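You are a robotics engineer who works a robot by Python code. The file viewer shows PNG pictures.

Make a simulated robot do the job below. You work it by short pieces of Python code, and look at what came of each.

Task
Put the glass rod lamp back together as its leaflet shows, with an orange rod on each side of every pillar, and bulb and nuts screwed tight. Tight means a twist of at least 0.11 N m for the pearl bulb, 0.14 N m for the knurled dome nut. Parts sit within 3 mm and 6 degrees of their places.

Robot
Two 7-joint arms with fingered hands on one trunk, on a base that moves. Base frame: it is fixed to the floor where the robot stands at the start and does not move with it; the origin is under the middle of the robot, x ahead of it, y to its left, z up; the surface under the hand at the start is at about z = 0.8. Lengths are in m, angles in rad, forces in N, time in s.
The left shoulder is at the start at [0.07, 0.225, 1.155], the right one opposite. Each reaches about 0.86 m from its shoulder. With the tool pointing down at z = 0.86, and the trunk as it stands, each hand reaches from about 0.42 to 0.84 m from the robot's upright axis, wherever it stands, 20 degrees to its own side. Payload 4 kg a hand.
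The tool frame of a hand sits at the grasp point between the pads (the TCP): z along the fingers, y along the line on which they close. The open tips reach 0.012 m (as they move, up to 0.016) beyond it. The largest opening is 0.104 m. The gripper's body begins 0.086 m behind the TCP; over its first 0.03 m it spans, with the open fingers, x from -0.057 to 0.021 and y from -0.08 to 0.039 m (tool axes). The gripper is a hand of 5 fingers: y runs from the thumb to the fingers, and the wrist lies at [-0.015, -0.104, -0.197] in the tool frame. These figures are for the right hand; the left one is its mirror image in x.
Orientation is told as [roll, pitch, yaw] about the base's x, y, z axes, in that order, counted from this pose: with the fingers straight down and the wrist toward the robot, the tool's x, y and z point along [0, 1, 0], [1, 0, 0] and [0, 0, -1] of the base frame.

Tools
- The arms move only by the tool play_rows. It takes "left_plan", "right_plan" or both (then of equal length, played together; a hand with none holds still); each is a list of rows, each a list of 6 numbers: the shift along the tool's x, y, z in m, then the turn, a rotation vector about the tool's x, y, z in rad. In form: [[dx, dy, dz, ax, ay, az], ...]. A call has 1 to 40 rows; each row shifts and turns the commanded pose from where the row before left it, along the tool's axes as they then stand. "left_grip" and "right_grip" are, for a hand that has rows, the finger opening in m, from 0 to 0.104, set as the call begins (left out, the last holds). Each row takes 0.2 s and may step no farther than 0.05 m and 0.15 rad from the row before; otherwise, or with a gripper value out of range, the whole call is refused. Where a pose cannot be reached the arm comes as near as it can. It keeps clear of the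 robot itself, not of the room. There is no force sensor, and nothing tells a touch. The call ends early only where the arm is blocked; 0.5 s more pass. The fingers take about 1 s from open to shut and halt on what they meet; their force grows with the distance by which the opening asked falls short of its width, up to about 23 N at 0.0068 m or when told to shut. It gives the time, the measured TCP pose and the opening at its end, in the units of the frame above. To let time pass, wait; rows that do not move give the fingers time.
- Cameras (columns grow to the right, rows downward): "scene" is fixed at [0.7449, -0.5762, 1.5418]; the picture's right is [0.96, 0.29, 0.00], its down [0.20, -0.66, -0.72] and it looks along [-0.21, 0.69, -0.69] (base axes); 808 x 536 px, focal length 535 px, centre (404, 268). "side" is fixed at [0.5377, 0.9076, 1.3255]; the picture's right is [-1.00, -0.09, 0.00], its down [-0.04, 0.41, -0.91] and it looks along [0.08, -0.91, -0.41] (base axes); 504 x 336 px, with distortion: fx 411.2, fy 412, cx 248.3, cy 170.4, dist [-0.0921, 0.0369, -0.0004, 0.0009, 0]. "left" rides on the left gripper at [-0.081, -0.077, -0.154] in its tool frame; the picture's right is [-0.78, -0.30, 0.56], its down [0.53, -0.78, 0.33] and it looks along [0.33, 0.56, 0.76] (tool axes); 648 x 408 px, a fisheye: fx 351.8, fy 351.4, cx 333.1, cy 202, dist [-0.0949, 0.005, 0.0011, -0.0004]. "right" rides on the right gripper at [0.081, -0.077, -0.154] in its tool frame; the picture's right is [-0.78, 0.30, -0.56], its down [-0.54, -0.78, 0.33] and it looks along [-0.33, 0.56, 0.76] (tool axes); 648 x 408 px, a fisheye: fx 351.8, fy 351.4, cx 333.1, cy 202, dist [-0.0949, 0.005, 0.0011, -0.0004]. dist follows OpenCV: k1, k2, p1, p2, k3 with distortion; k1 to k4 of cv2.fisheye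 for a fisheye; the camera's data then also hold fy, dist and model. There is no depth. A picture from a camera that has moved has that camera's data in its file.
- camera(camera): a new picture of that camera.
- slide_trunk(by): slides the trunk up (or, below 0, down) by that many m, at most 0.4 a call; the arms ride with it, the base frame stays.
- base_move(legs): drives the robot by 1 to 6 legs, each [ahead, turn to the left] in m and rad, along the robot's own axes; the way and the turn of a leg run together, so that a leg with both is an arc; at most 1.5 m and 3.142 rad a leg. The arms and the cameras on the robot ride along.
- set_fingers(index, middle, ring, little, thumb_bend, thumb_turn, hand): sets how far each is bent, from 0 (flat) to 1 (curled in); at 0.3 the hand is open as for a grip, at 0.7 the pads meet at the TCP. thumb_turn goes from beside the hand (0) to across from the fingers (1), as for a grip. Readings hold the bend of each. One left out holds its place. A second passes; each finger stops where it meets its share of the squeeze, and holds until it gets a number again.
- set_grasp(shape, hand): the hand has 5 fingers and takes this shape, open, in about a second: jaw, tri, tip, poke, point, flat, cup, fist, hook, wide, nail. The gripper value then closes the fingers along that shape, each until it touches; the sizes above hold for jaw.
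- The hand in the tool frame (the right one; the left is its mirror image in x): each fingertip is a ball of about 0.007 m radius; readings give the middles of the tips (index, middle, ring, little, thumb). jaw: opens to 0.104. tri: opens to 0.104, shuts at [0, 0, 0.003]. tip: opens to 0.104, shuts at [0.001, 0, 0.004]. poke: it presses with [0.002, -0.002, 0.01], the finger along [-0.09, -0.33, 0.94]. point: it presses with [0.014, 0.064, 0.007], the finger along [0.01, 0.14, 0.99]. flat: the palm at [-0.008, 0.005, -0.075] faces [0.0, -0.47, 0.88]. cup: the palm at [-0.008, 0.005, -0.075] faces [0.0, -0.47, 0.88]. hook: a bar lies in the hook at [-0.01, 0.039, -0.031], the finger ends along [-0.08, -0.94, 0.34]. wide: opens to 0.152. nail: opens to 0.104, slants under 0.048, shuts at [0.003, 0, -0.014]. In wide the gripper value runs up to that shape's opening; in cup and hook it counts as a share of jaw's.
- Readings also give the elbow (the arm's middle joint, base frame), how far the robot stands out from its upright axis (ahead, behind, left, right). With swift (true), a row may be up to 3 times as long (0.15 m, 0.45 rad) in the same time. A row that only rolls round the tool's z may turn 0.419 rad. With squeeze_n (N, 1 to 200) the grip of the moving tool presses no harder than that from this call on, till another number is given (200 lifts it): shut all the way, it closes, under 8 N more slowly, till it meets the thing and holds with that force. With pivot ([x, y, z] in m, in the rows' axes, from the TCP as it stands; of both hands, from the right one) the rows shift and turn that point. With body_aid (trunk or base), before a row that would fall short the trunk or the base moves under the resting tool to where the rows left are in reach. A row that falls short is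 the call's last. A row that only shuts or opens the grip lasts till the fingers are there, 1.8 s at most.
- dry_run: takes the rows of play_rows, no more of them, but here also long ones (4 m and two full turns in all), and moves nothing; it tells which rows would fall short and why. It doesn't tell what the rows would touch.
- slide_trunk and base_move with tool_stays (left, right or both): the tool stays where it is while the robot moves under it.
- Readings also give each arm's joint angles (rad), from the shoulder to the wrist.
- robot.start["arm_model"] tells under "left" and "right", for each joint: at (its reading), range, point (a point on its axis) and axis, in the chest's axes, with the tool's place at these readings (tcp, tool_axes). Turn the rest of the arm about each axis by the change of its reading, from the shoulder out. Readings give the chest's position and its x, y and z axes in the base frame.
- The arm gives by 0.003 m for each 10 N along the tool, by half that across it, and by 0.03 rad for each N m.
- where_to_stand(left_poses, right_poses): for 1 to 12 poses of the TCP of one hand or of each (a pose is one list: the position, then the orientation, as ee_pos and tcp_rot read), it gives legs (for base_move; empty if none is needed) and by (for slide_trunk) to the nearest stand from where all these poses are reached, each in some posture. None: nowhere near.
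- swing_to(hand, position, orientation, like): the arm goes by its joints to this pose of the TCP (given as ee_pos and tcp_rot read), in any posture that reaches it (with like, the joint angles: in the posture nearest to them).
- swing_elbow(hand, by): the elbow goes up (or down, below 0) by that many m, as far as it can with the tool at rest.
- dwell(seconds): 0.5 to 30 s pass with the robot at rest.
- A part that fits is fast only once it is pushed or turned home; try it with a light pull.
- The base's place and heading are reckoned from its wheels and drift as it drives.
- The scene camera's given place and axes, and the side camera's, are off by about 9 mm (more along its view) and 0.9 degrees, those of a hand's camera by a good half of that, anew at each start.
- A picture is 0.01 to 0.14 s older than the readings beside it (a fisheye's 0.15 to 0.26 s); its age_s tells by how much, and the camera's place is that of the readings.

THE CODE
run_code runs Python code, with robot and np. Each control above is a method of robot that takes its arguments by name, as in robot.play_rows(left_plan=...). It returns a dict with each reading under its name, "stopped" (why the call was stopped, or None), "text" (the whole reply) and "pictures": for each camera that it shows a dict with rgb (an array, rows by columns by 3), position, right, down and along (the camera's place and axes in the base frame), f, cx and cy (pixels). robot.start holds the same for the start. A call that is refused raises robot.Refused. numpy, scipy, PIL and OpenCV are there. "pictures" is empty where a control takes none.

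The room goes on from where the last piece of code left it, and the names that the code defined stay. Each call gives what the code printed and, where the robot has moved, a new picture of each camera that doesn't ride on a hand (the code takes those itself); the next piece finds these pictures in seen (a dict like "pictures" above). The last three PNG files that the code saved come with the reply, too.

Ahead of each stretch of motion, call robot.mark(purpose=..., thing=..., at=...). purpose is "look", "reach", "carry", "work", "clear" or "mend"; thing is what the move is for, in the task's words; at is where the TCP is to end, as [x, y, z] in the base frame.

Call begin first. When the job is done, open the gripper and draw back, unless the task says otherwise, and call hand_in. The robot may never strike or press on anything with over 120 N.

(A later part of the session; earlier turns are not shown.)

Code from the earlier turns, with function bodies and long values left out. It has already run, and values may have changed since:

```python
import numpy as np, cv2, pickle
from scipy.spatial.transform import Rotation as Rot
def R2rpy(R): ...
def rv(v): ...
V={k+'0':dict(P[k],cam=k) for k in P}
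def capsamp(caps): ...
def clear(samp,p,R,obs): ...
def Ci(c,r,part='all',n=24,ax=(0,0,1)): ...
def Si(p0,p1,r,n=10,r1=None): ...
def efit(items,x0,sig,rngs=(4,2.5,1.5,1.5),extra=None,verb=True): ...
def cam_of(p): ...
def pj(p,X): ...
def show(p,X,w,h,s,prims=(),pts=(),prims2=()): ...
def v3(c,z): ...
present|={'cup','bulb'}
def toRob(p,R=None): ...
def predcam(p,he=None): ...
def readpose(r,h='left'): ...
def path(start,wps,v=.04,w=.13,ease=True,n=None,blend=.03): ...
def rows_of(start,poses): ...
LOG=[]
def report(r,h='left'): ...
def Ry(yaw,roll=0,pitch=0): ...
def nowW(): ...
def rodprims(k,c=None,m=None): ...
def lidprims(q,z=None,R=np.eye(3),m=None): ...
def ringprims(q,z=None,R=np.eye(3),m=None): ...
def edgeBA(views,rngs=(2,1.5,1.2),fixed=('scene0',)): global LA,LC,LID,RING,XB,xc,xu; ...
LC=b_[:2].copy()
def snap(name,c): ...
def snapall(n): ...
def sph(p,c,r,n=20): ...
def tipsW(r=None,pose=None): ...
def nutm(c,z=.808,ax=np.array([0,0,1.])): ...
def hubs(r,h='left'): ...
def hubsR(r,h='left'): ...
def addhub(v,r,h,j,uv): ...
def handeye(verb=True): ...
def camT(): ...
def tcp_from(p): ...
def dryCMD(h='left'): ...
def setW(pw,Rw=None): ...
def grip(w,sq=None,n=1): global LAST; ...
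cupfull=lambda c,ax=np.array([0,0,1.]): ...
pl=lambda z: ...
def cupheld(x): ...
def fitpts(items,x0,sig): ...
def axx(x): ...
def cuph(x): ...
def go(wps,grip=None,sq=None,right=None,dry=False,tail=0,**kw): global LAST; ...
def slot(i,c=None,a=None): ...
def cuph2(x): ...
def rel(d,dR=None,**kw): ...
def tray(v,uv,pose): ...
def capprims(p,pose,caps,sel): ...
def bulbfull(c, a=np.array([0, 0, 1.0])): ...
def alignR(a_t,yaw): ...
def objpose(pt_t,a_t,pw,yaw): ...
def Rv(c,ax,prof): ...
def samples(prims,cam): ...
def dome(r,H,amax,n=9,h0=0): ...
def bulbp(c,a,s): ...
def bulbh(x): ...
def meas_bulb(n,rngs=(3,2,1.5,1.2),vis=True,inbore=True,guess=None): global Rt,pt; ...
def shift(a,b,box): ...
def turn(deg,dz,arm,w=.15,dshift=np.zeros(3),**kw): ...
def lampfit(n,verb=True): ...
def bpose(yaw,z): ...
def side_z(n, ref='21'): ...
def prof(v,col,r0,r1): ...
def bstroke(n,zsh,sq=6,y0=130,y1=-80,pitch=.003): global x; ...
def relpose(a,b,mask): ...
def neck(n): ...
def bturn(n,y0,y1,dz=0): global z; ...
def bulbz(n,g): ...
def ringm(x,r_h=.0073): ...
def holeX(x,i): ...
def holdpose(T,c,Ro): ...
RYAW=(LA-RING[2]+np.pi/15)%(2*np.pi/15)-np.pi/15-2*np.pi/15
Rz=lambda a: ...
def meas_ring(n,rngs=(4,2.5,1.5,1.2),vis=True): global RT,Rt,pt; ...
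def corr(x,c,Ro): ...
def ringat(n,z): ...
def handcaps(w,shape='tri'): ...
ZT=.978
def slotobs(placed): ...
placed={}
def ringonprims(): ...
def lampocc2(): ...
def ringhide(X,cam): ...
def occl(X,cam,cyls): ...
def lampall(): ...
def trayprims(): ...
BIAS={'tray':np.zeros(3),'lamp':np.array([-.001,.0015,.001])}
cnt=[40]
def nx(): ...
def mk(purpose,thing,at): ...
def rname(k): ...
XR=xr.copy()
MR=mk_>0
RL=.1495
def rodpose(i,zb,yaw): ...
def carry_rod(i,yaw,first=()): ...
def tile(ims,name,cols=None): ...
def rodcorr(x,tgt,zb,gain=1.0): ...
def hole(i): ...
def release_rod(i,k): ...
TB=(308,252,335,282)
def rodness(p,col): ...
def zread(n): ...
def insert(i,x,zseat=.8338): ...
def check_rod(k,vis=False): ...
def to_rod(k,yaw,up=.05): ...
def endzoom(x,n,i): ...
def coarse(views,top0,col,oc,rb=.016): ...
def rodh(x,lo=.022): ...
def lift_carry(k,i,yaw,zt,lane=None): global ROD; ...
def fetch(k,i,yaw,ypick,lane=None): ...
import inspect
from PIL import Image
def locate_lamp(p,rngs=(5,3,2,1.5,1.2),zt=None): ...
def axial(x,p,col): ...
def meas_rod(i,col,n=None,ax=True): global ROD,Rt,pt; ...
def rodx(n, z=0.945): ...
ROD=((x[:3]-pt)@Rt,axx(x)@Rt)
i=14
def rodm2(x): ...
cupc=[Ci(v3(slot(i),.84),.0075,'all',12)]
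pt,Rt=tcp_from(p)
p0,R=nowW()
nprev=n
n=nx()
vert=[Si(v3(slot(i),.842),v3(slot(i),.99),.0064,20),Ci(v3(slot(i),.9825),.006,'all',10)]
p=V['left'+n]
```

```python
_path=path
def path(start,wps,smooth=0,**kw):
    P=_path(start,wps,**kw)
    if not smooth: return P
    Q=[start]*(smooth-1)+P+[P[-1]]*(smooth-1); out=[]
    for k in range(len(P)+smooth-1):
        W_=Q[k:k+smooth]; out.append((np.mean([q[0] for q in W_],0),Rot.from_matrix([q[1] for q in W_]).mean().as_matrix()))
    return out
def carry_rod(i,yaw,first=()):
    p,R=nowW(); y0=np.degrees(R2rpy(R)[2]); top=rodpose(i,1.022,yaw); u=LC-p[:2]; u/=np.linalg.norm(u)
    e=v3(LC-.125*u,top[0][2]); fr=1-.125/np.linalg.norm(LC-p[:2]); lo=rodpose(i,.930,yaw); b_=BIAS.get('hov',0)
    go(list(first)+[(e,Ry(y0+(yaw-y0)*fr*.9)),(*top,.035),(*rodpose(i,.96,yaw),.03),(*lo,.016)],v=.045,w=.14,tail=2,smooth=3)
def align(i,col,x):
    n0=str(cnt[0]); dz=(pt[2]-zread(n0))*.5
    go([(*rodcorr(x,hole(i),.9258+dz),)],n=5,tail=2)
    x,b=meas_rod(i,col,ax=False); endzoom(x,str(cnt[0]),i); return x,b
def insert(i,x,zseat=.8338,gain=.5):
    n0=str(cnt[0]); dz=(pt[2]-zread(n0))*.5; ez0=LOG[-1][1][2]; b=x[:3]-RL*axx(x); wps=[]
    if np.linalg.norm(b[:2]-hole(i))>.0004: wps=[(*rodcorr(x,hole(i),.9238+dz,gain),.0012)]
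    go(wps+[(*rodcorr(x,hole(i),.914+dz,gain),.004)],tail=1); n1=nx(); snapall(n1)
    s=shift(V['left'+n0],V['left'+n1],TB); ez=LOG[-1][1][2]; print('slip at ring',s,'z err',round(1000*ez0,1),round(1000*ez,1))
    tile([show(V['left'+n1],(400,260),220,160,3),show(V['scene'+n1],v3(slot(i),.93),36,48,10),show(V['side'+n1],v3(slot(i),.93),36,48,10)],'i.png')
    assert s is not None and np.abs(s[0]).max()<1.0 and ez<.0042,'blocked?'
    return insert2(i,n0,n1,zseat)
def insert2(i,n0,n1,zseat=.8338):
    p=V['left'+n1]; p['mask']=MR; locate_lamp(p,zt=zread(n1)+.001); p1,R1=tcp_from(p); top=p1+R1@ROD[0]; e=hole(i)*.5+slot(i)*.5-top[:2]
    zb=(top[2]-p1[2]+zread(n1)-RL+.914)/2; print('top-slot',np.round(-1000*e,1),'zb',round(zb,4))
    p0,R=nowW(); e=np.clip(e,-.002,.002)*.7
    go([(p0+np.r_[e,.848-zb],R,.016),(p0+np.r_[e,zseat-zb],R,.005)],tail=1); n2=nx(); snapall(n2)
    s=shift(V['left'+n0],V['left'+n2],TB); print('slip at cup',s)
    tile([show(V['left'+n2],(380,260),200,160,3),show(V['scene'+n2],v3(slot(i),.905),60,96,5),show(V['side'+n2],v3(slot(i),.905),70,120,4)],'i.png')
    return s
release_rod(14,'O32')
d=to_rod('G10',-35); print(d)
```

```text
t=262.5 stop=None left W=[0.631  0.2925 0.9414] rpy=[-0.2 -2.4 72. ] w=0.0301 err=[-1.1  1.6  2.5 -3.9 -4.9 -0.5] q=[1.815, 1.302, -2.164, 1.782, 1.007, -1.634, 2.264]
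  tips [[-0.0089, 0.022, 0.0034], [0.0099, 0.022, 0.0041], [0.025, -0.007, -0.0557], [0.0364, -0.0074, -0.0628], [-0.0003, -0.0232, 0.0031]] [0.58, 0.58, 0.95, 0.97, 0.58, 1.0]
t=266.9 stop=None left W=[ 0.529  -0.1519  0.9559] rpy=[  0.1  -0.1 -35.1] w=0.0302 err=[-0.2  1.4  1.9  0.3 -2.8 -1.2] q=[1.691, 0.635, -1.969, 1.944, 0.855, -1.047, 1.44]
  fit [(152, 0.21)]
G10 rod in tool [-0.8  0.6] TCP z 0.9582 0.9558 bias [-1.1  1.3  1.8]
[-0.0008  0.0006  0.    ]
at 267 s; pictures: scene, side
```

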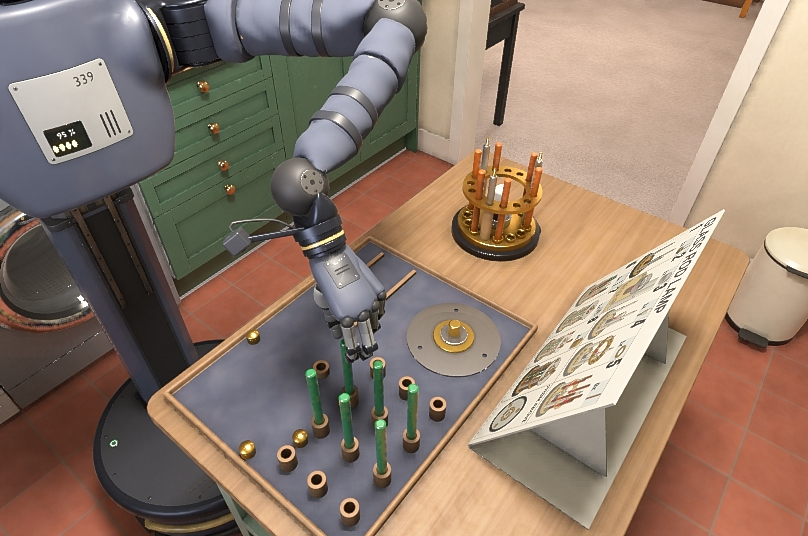

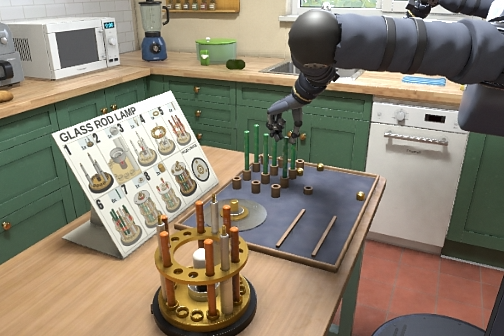

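```python
zt=nowW()[0][2]+BIAS['tray'][2]
r=grip(0,9); T=np.array(r['left_fingertips']); assert .0165<T[:2,1].mean()-T[4,1]<.026
try:
    x,b=lift_carry('G10',3,-35,zt,lane=[0,.03,.085])
finally:
    n=str(cnt[0]); g=rodness(V['left'+n],'G'); Image.fromarray(np.hstack([V['left'+n]['rgb'],np.dstack([(255*g).astype(np.uint8)]*3)])).save('l.png')
```

```text
t=268.4 stop=None left W=[ 0.5292 -0.1519  0.9562] rpy=[  0.   -0.1 -35.1] w=0.0056 err=[ 0.   1.4  2.2 -0.5 -2.2 -1.2] q=[1.691, 0.635, -1.969, 1.944, 0.855, -1.047, 1.442]
  tips [[-0.0093, 0.0106, 0.0041], [0.0099, 0.0069, 0.0033], [0.0249, -0.0076, -0.0566], [0.0363, -0.0082, -0.063], [0.0002, -0.0114, 0.0023]] [0.67, 0.7, 0.96, 0.97, 0.67, 1.0]
t=273.6 stop=None left W=[0.7254 0.3118 1.0761] rpy=[ -0.2  -0.8 -35.1] w=0.0057 err=[-0.8  2.1  1.5 -5.2 -0.2 -1.3] q=[1.901, 1.494, -1.812, 1.304, 1.815, -1.047, -0.401]
  fit [(51, 0.33), (64, 0.23), (62, 0.19)]
cam corr [-1.   1.1  0.   0.5  0.2  1.2] top-slot [-0.5 -1. ] bottom-slot [-2.1 -2.3] zb 0.9303 in tool [-1.1  1.2 -3.1] [0.58 0.87] bias [-2.1  1.   2.1]
at 274 s; pictures: scene, side, h.png, l.png
```

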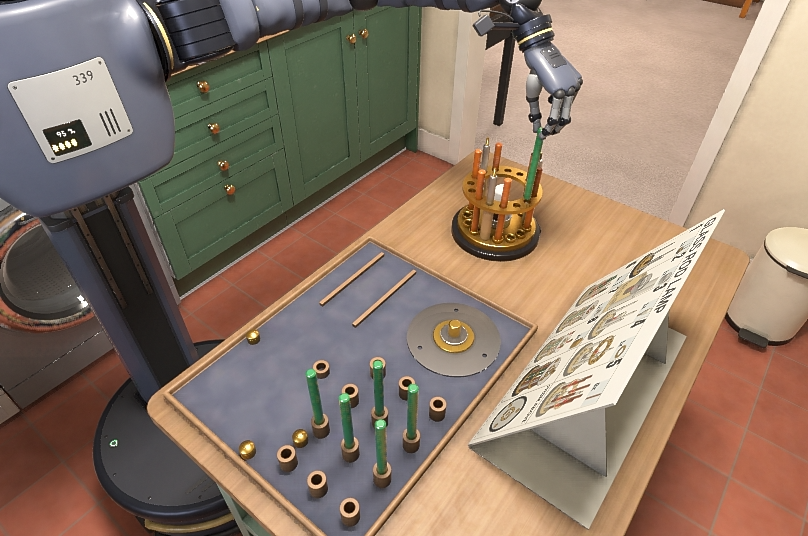

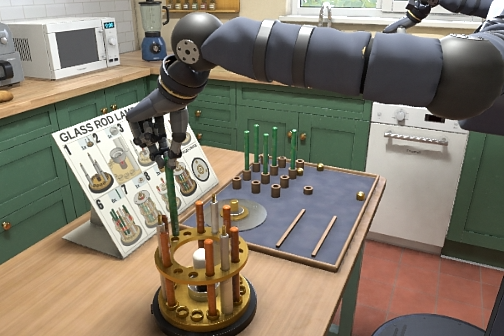

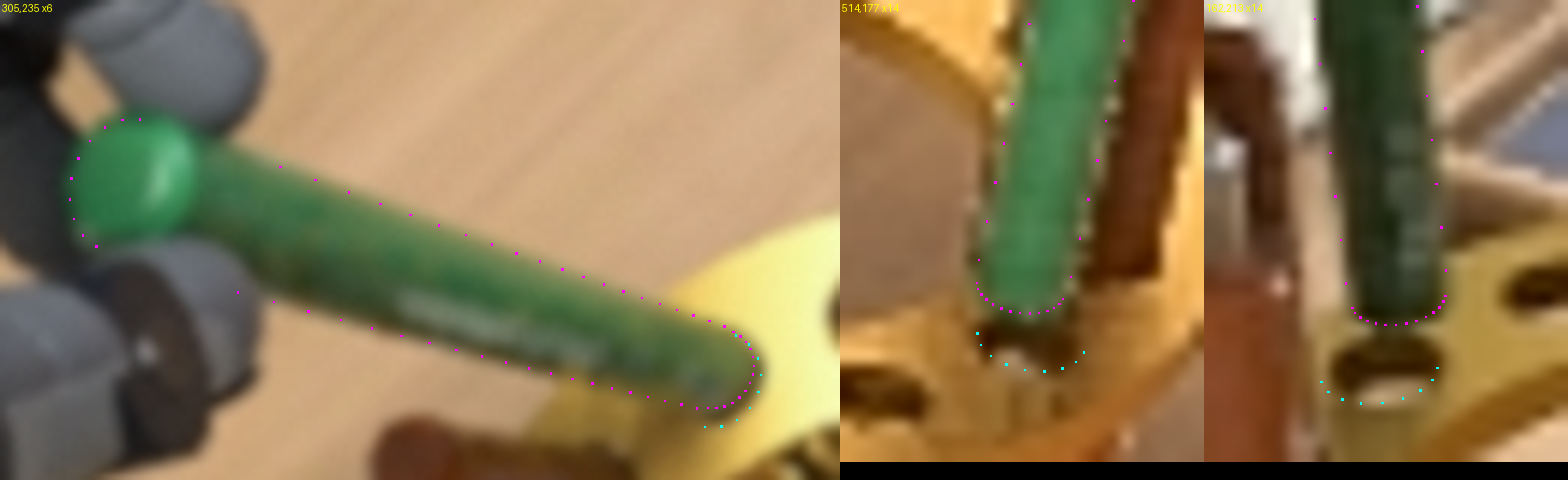

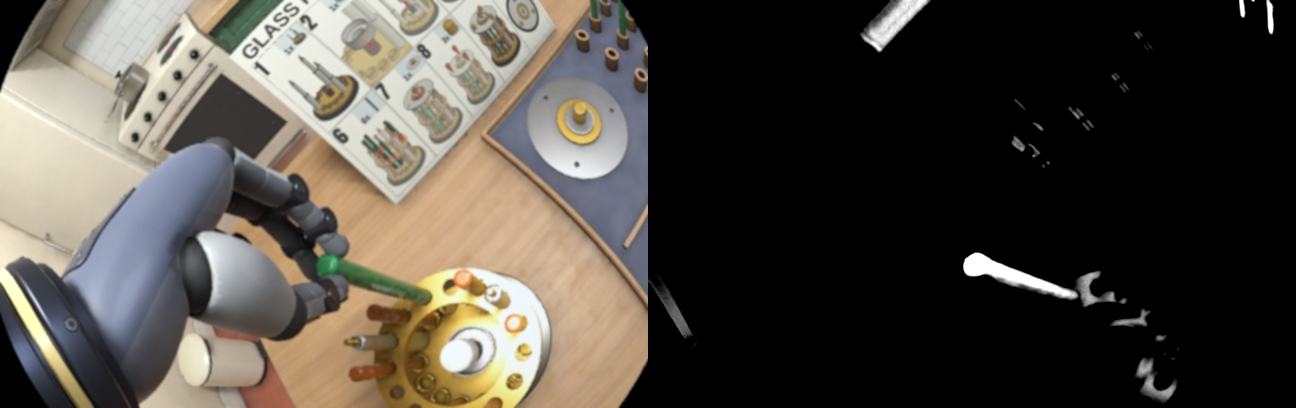

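```python
print(XR[:3]-v3(LC,0),np.degrees(XR[3:]-[0,0,RYAW]))
for k in ('60','62','70',str(cnt[0]-1),str(cnt[0])):
    try: ringat(k,.9212)
    except Exception as e: print(k,e)
```

```text
[ 0.0008 -0.0001  0.9212] [ 0.0634 -0.152   0.066 ]
  fit [(170, 0.25), (186, 0.2)]
[ 0.0007 -0.0002  0.9213] [-0.0123 -0.1205  0.0693]
  fit [(173, 0.23), (191, 0.2)]
[ 0.0007 -0.0002  0.9213] [ 0.0207 -0.1107  0.0174]
  fit [(169, 0.18), (185, 0.23)]
[ 0.0007 -0.0001  0.9212] [ 0.0428 -0.2044  0.0804]
  fit [(171, 0.2), (187, 0.2)]
[ 0.0002 -0.0006  0.9212] [ 0.04   -0.2134 -0.3537]
  fit [(169, 0.24), (184, 0.23)]
[ 0.0002 -0.0006  0.9212] [-0.0028 -0.1919 -0.3587]
at 274 s; pictures: none, as the robot has not moved
```

```python
def ringupd(n):
    global XR
    x,sd=efit([(V[v+n],(lambda y,p=V[v+n]:(*cam_of(p),ringm(y))),lampocc2()) for v in ['side','scene']],XR.copy(),[.001]*3+[.01]*3,(2,1.5,1.2),verb=False)
    XR=x; print('ring',np.round(1000*(x[:3]-v3(LC,.9212)),1),np.round(np.degrees(x[3:]-[0,0,RYAW]),2))
def rhole(i):
    d=slot(i)-LC; return slot(i)+(XR[:2]-LC)+(XR[5]-RYAW)*np.array([-d[1],d[0]])
def hole(i): return slot(i)+.8*(rhole(i)-slot(i))
src=inspect.getsource(meas_rod).replace('slot(i)+XR[:2]-LC','rhole(i)').replace("'bottom-slot',np.round(1000*(b[:2]-slot(i)),1)","'bottom-hole',np.round(1000*(b[:2]-hole(i)),1)"); exec(src)
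exec(inspect.getsource(endzoom).replace('slot(i)+XR[:2]-LC','rhole(i)'))
ringupd(str(cnt[0])); x,b=meas_rod(3,'G',n=str(cnt[0]))
x,b=align(3,'G',x)
```

```text
ring [ 0.2 -0.6  0. ] [ 0.03 -0.15 -0.33]
  fit [(53, 0.3), (64, 0.22), (62, 0.19)]
cam corr [-1.3  1.2 -0.  -0.1  0.6  0.7] top-slot [-0.6 -1. ] bottom-hole [-2.  -1.9] zb 0.9303 in tool [-0.9  1.4 -3.2] [0.59 0.74] bias [-2.4  0.9  2. ]
t=275.4 stop=None left W=[0.7253 0.3115 1.0728] rpy=[  0.9  -0.9 -34.8] w=0.0023 err=[-1.6  1.5  2.2 -1.6 -5.2  3.9] q=[1.894, 1.503, -1.813, 1.323, 1.796, -1.025, -0.389]
  fit [(44, 0.18), (64, 0.26), (59, 0.29)]
cam corr [-1.  -1.1 -0.  -0.7  0.5  0.7] top-slot [ 0.4 -1.5] bottom-hole [-2.1  0.4] zb 0.9253 in tool [-1.7  1.8 -2.5] [0.93 2.1 ] bias [-1.9  1.1  1.7]
at 275 s; pictures: scene, side, h.png, e.png
```

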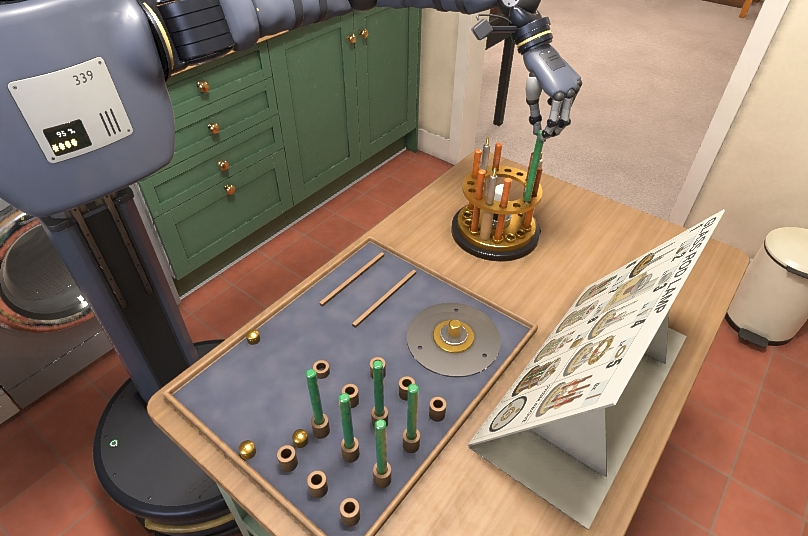

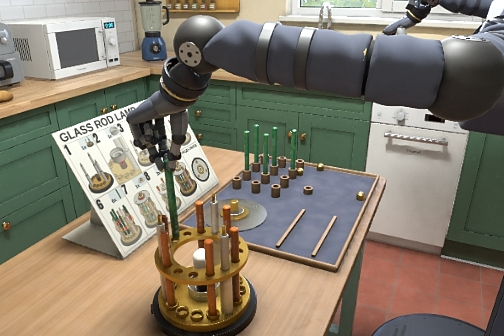

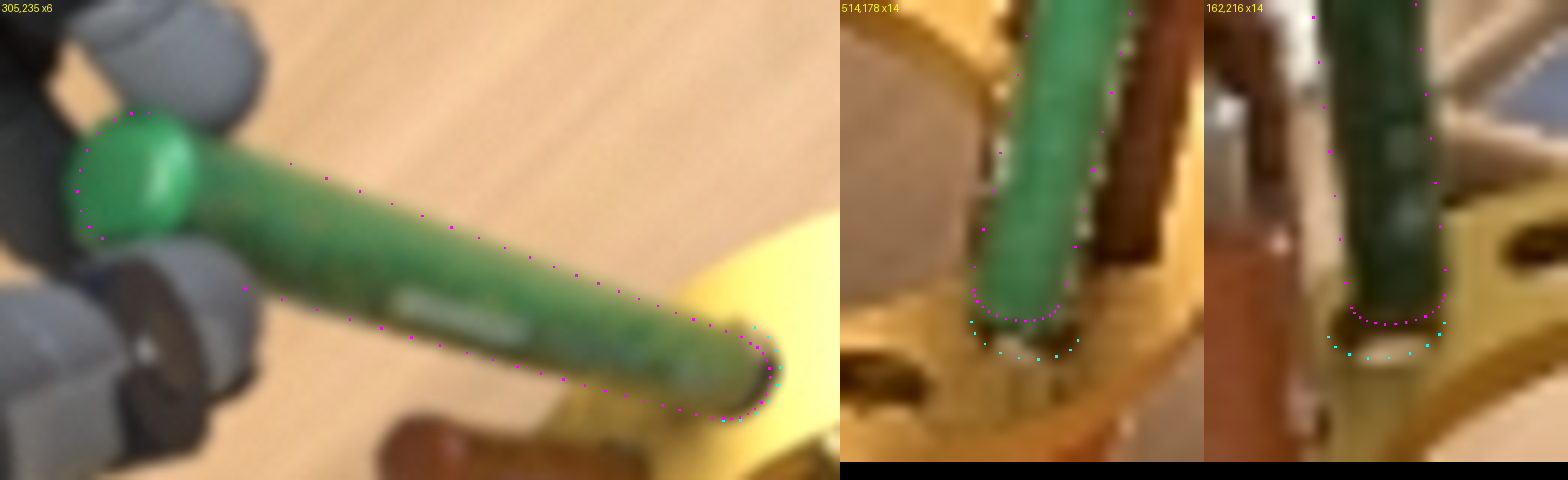

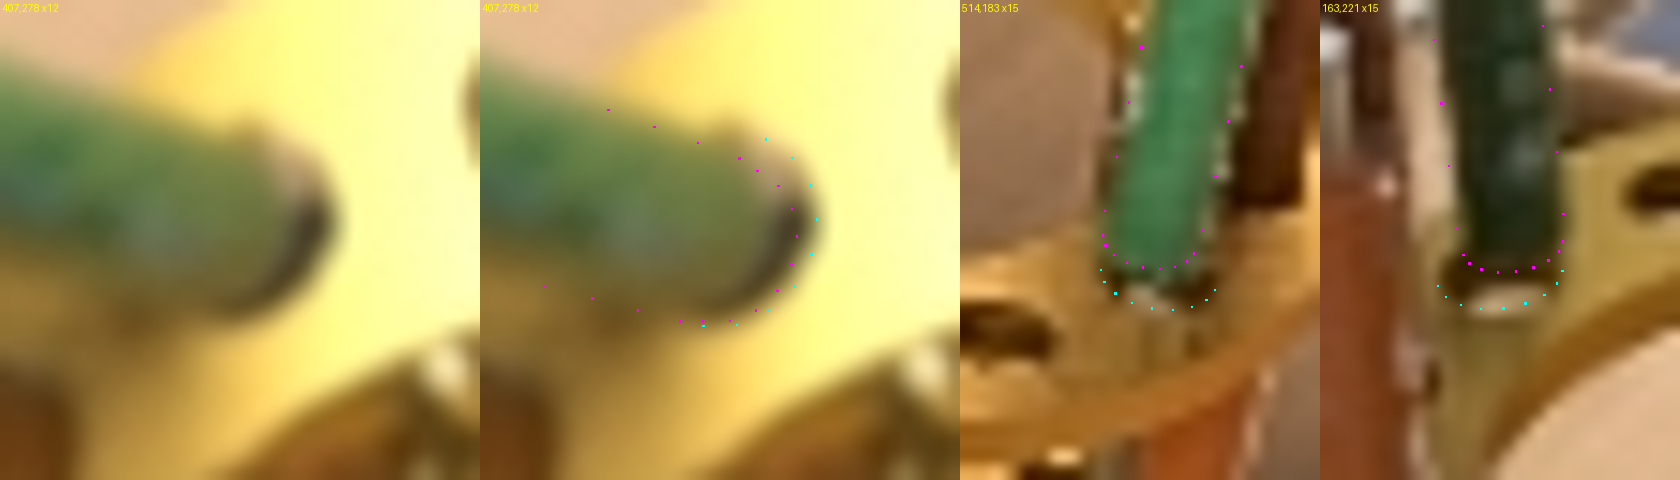

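```python
n1=str(cnt[0]); n0=str(cnt[0]-1)
print('rod in hand',shift(V['left'+n0],V['left'+n1],(345,262,400,298)),shift(V['left'+n0],V['left'+n1],TB))
print('lamp in hand',shift(V['left'+n0],V['left'+n1],(436,272,470,320)), shift(V['left'+n0],V['left'+n1],(440,335,490,380)))
for k in (n0,n1):
    p=V['left'+k]; print(k,pj(p,np.array([v3(rhole(3),.9212),v3(rhole(2),.9212)])),np.round(tcp_from(p)[0],4),np.round(np.degrees(R2rpy(tcp_from(p)[1])),2))
print('scene rod',shift(V['scene'+n0],V['scene'+n1],(524,160,536,190)),'side',shift(V['side'+n0],V['side'+n1],(167,195,181,230)))
tile([show(V['left'+k],(435,305),70,60,10,V['left'+k]['lpr']) for k in (n0,n1)],'l.png')
```

```text
rod in hand (array([ 0.01, -0.21]), 0.994) (array([0.18, 0.06]), 0.995)
lamp in hand (array([ 2.91, -0.5 ]), 0.977) (array([3.42, 0.3 ]), 0.982)
80 [[424.8323 297.9315]
 [451.0566 287.5171]] [0.7238 0.3106 1.0766] [ -0.22  -0.68 -34.93]
81 [[427.4168 297.201 ]
 [453.9958 286.6249]] [0.725  0.3111 1.0723] [  0.76  -1.05 -34.63]
scene rod (array([-0.04,  0.1 ]), 0.986) side (array([-0.21,  0.11]), 0.991)
at 275 s; pictures: l.png
```

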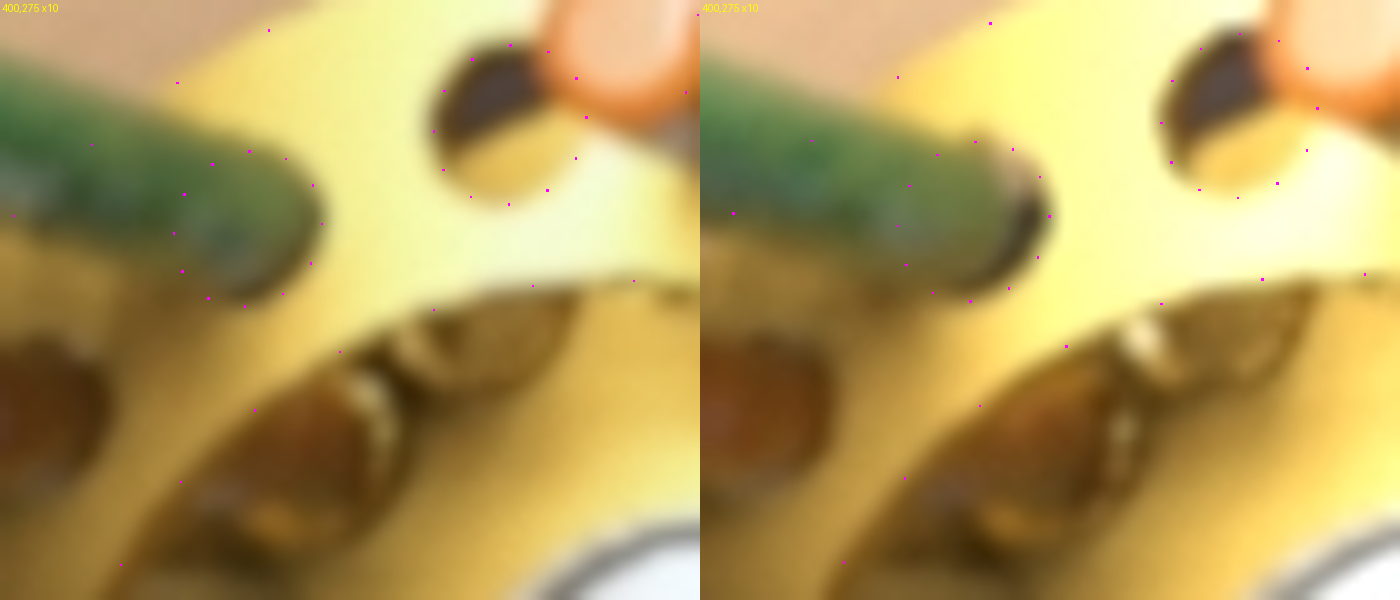

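```python
LAST=robot.dwell(seconds=.6); report(LAST)
x,b=meas_rod(3,'G',ax=False); endzoom(x,str(cnt[0]),3)
n1=str(cnt[0]); n0=str(cnt[0]-1)
print('rod in hand',shift(V['left'+n0],V['left'+n1],(345,262,400,298)),'lamp in hand',shift(V['left'+n0],V['left'+n1],(436,272,470,320)))
print('scene rod',shift(V['scene'+n0],V['scene'+n1],(524,160,536,190)),'side',shift(V['side'+n0],V['side'+n1],(167,195,181,230)))
```

```text
t=276.0 stop=None left W=[0.7253 0.3115 1.0728] rpy=[  0.9  -0.9 -34.8] w=0.0026 err=[-1.6  1.5  2.2 -1.6 -5.2  3.9] q=[1.894, 1.503, -1.813, 1.323, 1.796, -1.025, -0.389]
  fit [(54, 0.23), (62, 0.25), (55, 0.18)]
cam corr [-1.1 -1.  -0.  -0.8  0.6  0.6] top-slot [ 0.6 -1.4] bottom-hole [-1.6 -1.9] zb 0.9257 in tool [-1.5  2.1 -2.9] [1.6  1.48] bias [-2.   1.2  1.7]
rod in hand (array([ 1.05, -1.25]), 0.991) lamp in hand (array([-0.16, -0.11]), 0.995)
scene rod (array([ 0.02, -0.16]), 0.99) side (array([-0.13,  0.04]), 0.997)
at 276 s; pictures: scene, side, h.png, e.png
```

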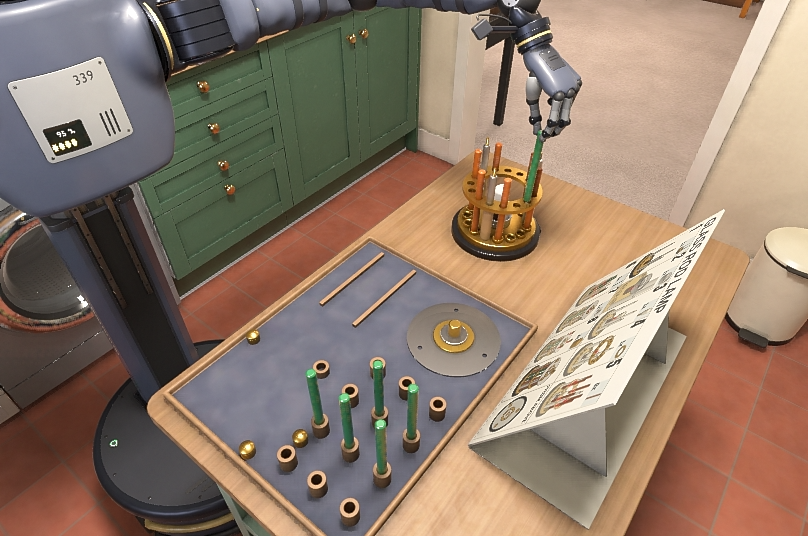

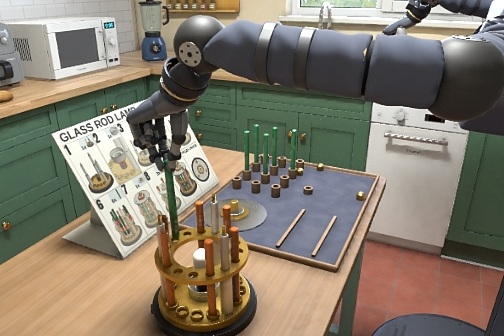

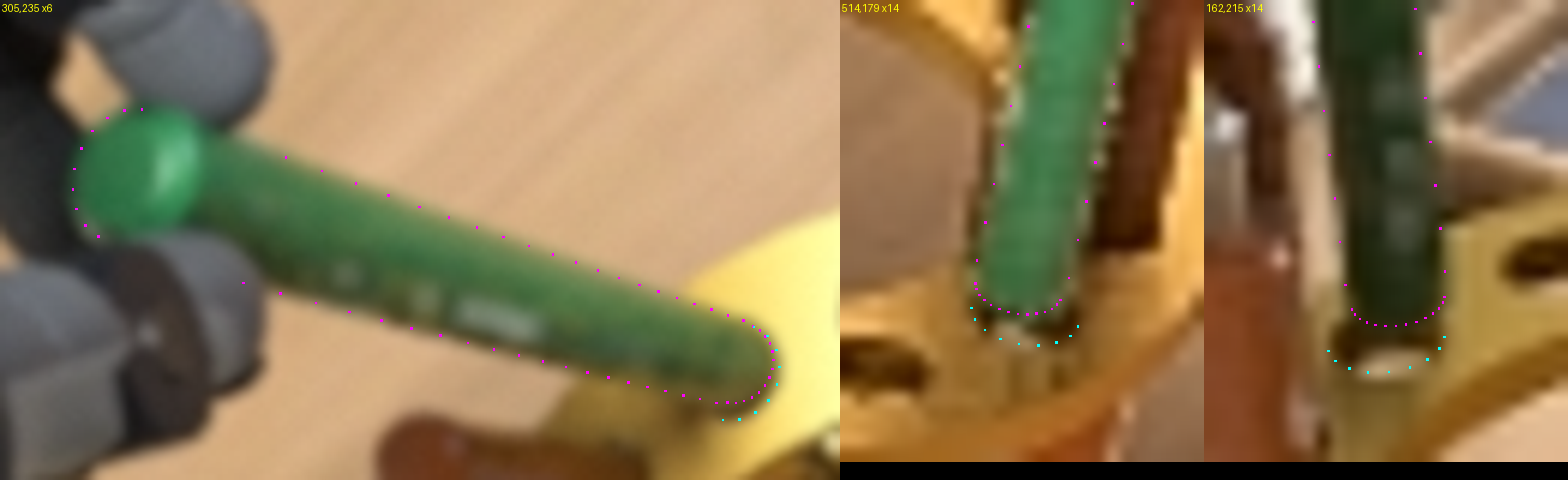

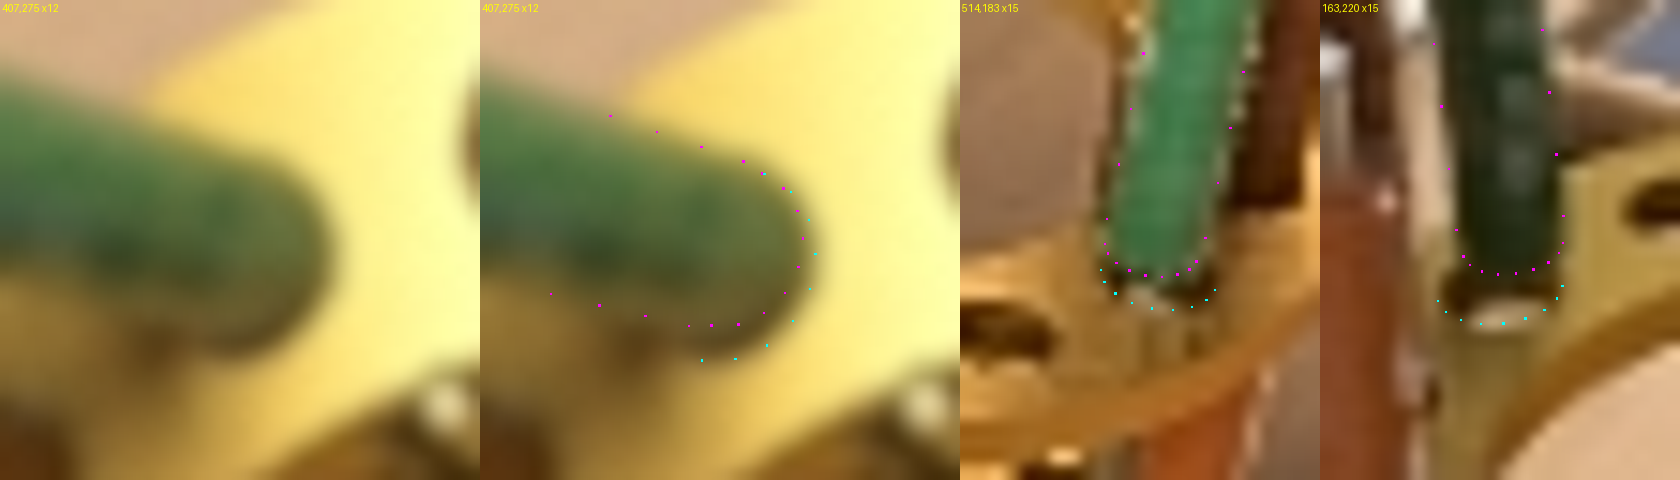

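```python
s=insert(3,x,gain=0.)
```

```text
t=277.6 stop=None left W=[0.7273 0.3136 1.061 ] rpy=[  0.7  -0.9 -35. ] w=0.0038 err=[-1.2  1.7  1.6 -4.  -3.4  0.9] q=[1.869, 1.501, -1.822, 1.314, 1.812, -0.995, -0.407]
slip at ring (array([0.14, 0.37]), 0.991) z err 2.2 1.6
top-slot [1.8 0.6] zb 0.9139
t=279.6 stop=None left W=[0.7259 0.313  0.9817] rpy=[  0.7  -1.  -34.7] w=0.0033 err=[-1.3  1.5  2.4 -6.  -4.5  4.9] q=[1.693, 1.492, -1.887, 1.309, 1.913, -0.768, -0.483]
slip at cup (array([0.39, 0.78]), 0.985)
at 280 s; pictures: scene, side, i.png
```

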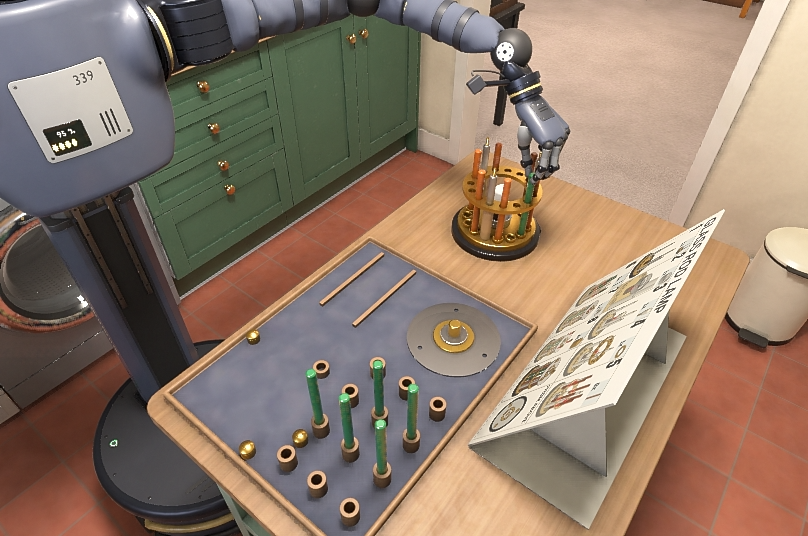

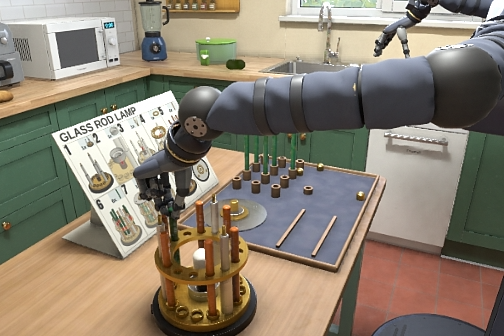

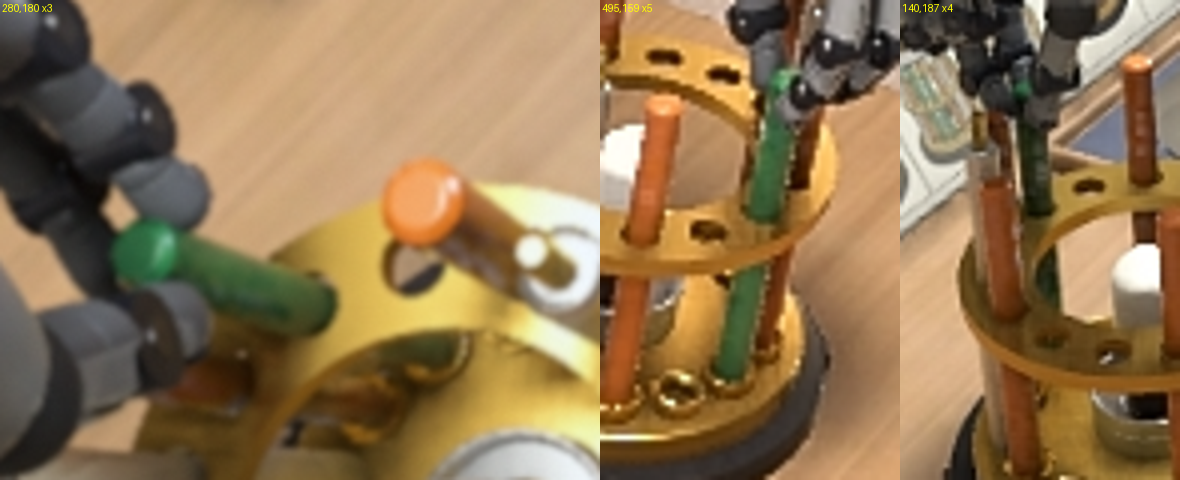

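```python
def fetch(k,i,yaw,ypick,lane=None):
    d=to_rod(k,ypick); p=V['left%d'%cnt[0]]; pt,Rt=tcp_from(p); zt=nowW()[0][2]+BIAS['tray'][2]
    e=Rt@np.r_[d[:2],0]; e[2]=.954-zt
    if abs(d[0])>.002 or abs(d[1])>.0025 or abs(e[2])>.0025:
        print('  correcting',e); p0,R=nowW(); go([(p0+e,R)],v=.003); zt+=e[2]
    r=grip(0,9); T=np.array(r['left_fingertips']); assert .0165<T[:2,1].mean()-T[4,1]<.026
    return lift_carry(k,i,yaw,zt,lane)
def lift_carry(k,i,yaw,zt,lane=None):
    global ROD
    present.discard(k); ROD=(np.array([0,.001,zt-.9592]),np.array([.0,0.015,-1.])); mk('carry',rname(k),v3(slot(i),ZT))
    p0,R=nowW(); first=[(p0+[0,0,.05],R,.02)]+([(p0+[0,0,.18],R)] if lane is None else [(p0+np.array(lane),R)])
    carry_rod(i,yaw,first); n=nx(); snapall(n); ringupd(n); x,b=meas_rod(i,k[0],n=n); endzoom(x,n,i); return x,b
def carry_rod(i,yaw,first=()):
    p,R=nowW(); y0=np.degrees(R2rpy(R)[2]); top=rodpose(i,1.022,yaw); u=LC-p[:2]; u/=np.linalg.norm(u)
    e=v3(LC-.125*u,top[0][2]); fr=1-.125/np.linalg.norm(LC-p[:2]); lo=rodpose(i,.929,yaw)
    go(list(first)+[(e,Ry(y0+(yaw-y0)*fr*.9)),(*top,.035),(*rodpose(i,.96,yaw),.03),(*lo,.014)],v=.045,w=.14,tail=4,smooth=3)
assert np.abs(s[0]).max()<1.3
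release_rod(3,'G10')
x,b=fetch('G11',2,-54,-50,lane=[0,.03,.085])
```

```text
t=281.3 stop=None left W=[0.7258 0.313  0.9822] rpy=[  0.7  -1.  -34.7] w=0.0298 err=[-1.4  1.5  2.9 -6.  -4.5  4.9] q=[1.695, 1.492, -1.885, 1.309, 1.913, -0.77, -0.483]
  tips [[-0.0091, 0.0215, 0.0039], [0.0089, 0.0218, 0.0039], [0.0248, -0.0082, -0.0557], [0.0364, -0.0075, -0.0622], [-0.0006, -0.0229, 0.0025]] [0.58, 0.58, 0.96, 0.96, 0.59, 1.0]
t=285.3 stop=None left W=[ 0.5839 -0.175   0.9541] rpy=[  0.1  -0.1 -50. ] w=0.0298 err=[-1.   1.   1.9 -0.3 -1.4 -0.5] q=[1.607, 0.634, -1.878, 1.676, 1.059, -0.803, 0.895]
  fit [(147, 0.29)]
G11 rod in tool [ 1.1 -0.3] TCP z 0.954 0.9537 bias [-1.5  0.6  1.5]
t=287.0 stop=None left W=[ 0.584 -0.175  0.954] rpy=[  0.1  -0.1 -50. ] w=0.0049 err=[-0.9  1.   1.8 -0.3 -1.4 -0.5] q=[1.607, 0.634, -1.878, 1.676, 1.059, -0.803, 0.895]
  tips [[-0.0098, 0.0073, 0.0037], [0.0088, 0.0091, 0.0042], [0.0251, -0.0068, -0.0604], [0.0365, -0.0082, -0.0645], [-0.0003, -0.0123, 0.0032]] [0.69, 0.68, 0.98, 0.99, 0.67, 1.0]
t=292.5 stop=None left W=[0.7056 0.2916 1.0732] rpy=[  0.1  -0.9 -53.6] w=0.0056 err=[-2.8  1.3  1.7  0.2 -2.2  6.4] q=[1.754, 1.471, -1.672, 1.26, 2.005, -1.152, -0.77]
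ring [ 0.2 -0.5  0. ] [ 0.06 -0.13 -0.29]
  fit [(53, 0.15), (59, 0.13), (62, 0.19)]
cam corr [-0.2 -0.4 -0.  -0.3 -0.1  0.6] top-slot [0.8 1.2] bottom-hole [-4.8  2.9] zb 0.9299 in tool [ 2.5  0.8 -5.2] [1.47 2.67] bias [-3.1  0.6  2.6]
at 293 s; pictures: scene, side, h.png, e.png
```

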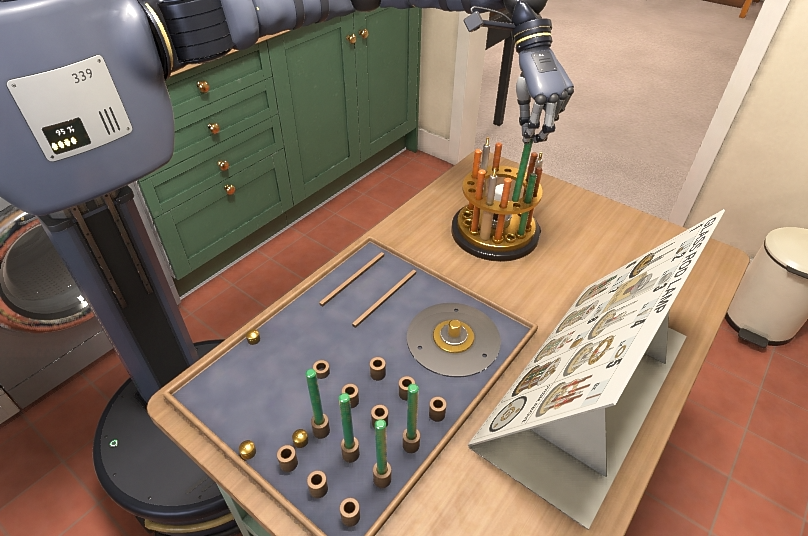

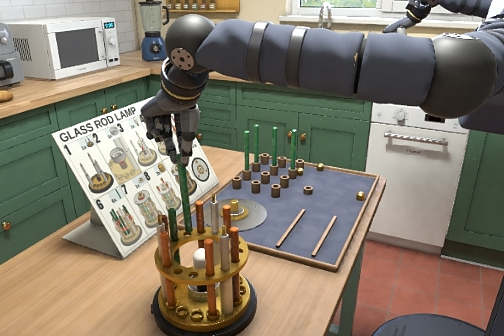

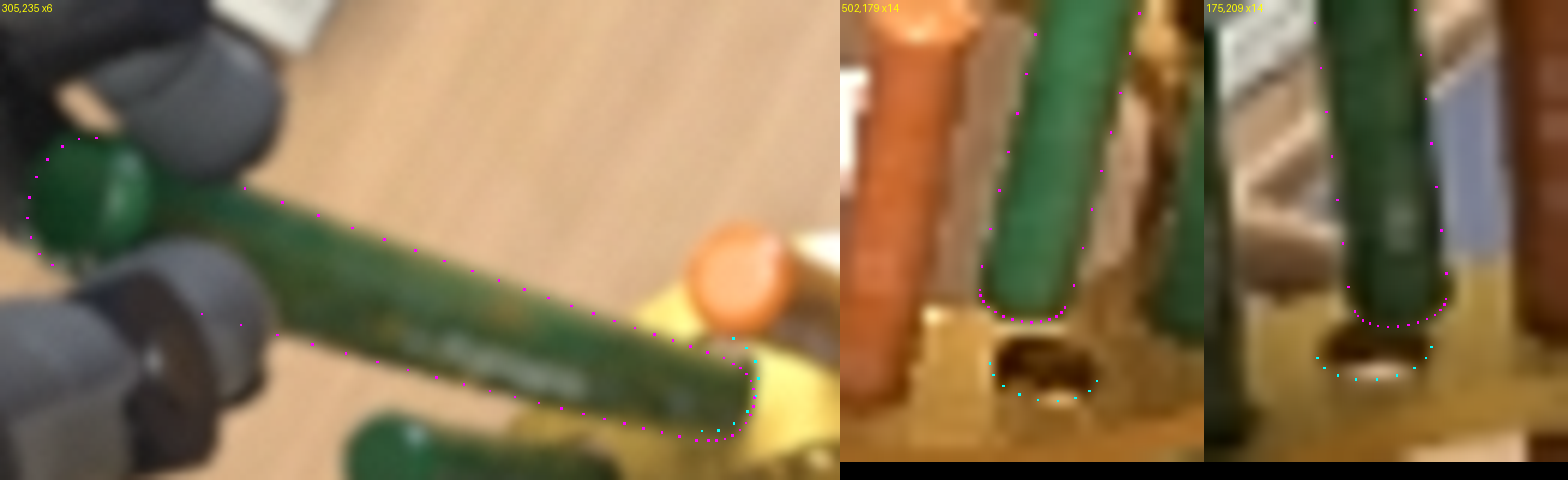

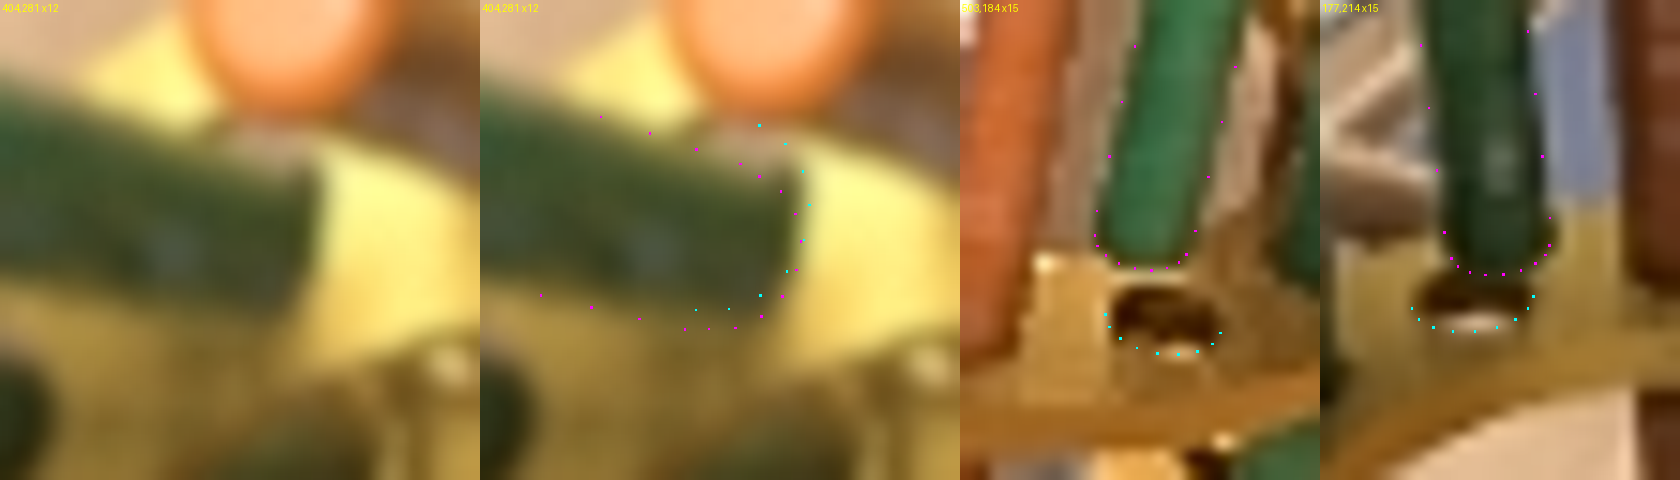

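```python
def insert(i,x,zseat=.8338,gain=0.):
    n0=str(cnt[0]); dz=(pt[2]-zread(n0))*.5; ez0=LOG[-1][1][2]; b=x[:3]-RL*axx(x); wps=[]; d=np.linalg.norm(b[:2]-hole(i))
    if d>.0004: wps=[(*rodcorr(x,hole(i),.9258+dz,gain),max(.0012,min(d,.007)/4.5+.0005)),(*rodcorr(x,hole(i),.9232+dz,gain),.0015)]
    go(wps+[(*rodcorr(x,hole(i),.914+dz,gain),.004)],tail=1); n1=nx(); snapall(n1)
    s=shift(V['left'+n0],V['left'+n1],TB); ez=LOG[-1][1][2]; print('slip at ring',s,'z err',round(1000*ez0,1),round(1000*ez,1))
    tile([show(V['left'+n1],(400,260),220,160,3),show(V['scene'+n1],v3(slot(i),.93),36,48,10),show(V['side'+n1],v3(slot(i),.93),36,48,10)],'i.png')
    assert s is not None and np.abs(s[0]).max()<1.3 and ez<.0042,'blocked?'
    return insert2(i,n0,n1,zseat)
def insert2(i,n0,n1,zseat=.8338):
    p=V['left'+n1]; p['mask']=MR; locate_lamp(p,zt=zread(n1)+.001); p1,R1=tcp_from(p); top=p1+R1@ROD[0]; e=hole(i)*.7+slot(i)*.3-top[:2]
    zb=(top[2]-p1[2]+zread(n1)-RL+.914)/2; print('top-slot',np.round(-1000*e,1),'zb',round(zb,4))
    p0,R=nowW(); assert np.abs(e).max()<.012; e=e*.85; R2=rv(np.cross([0,0,1.],np.r_[e,0])/.145)@R
    go([(p0+np.r_[e,.89-zb],R2,.010),(p0+np.r_[e,.848-zb],R2,.016),(p0+np.r_[e,zseat-zb],R2,.005)],tail=1); n2=nx(); snapall(n2)
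    s=shift(V['left'+n0],V['left'+n2],TB); print('slip at cup',s)
    tile([show(V['left'+n2],(380,260),200,160,3),show(V['scene'+n2],v3(slot(i),.905),60,96,5),show(V['side'+n2],v3(slot(i),.905),70,120,4)],'i.png')
    return s
S_=capsamp(handcaps(.008)); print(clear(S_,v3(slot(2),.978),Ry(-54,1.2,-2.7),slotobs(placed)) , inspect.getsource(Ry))
s=insert(2,x)
```

```text
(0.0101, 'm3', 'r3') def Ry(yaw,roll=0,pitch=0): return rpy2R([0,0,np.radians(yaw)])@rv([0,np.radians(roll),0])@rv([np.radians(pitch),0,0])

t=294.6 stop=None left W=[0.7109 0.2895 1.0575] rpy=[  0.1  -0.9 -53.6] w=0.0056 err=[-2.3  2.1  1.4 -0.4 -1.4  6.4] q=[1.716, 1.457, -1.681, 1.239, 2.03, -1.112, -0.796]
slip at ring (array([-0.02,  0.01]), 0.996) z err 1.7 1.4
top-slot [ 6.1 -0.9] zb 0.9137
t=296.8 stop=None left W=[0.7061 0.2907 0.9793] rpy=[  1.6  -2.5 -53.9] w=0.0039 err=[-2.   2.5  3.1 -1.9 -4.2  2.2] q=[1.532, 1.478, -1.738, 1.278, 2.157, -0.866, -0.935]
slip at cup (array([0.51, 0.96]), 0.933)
at 297 s; pictures: scene, side, i.png
```

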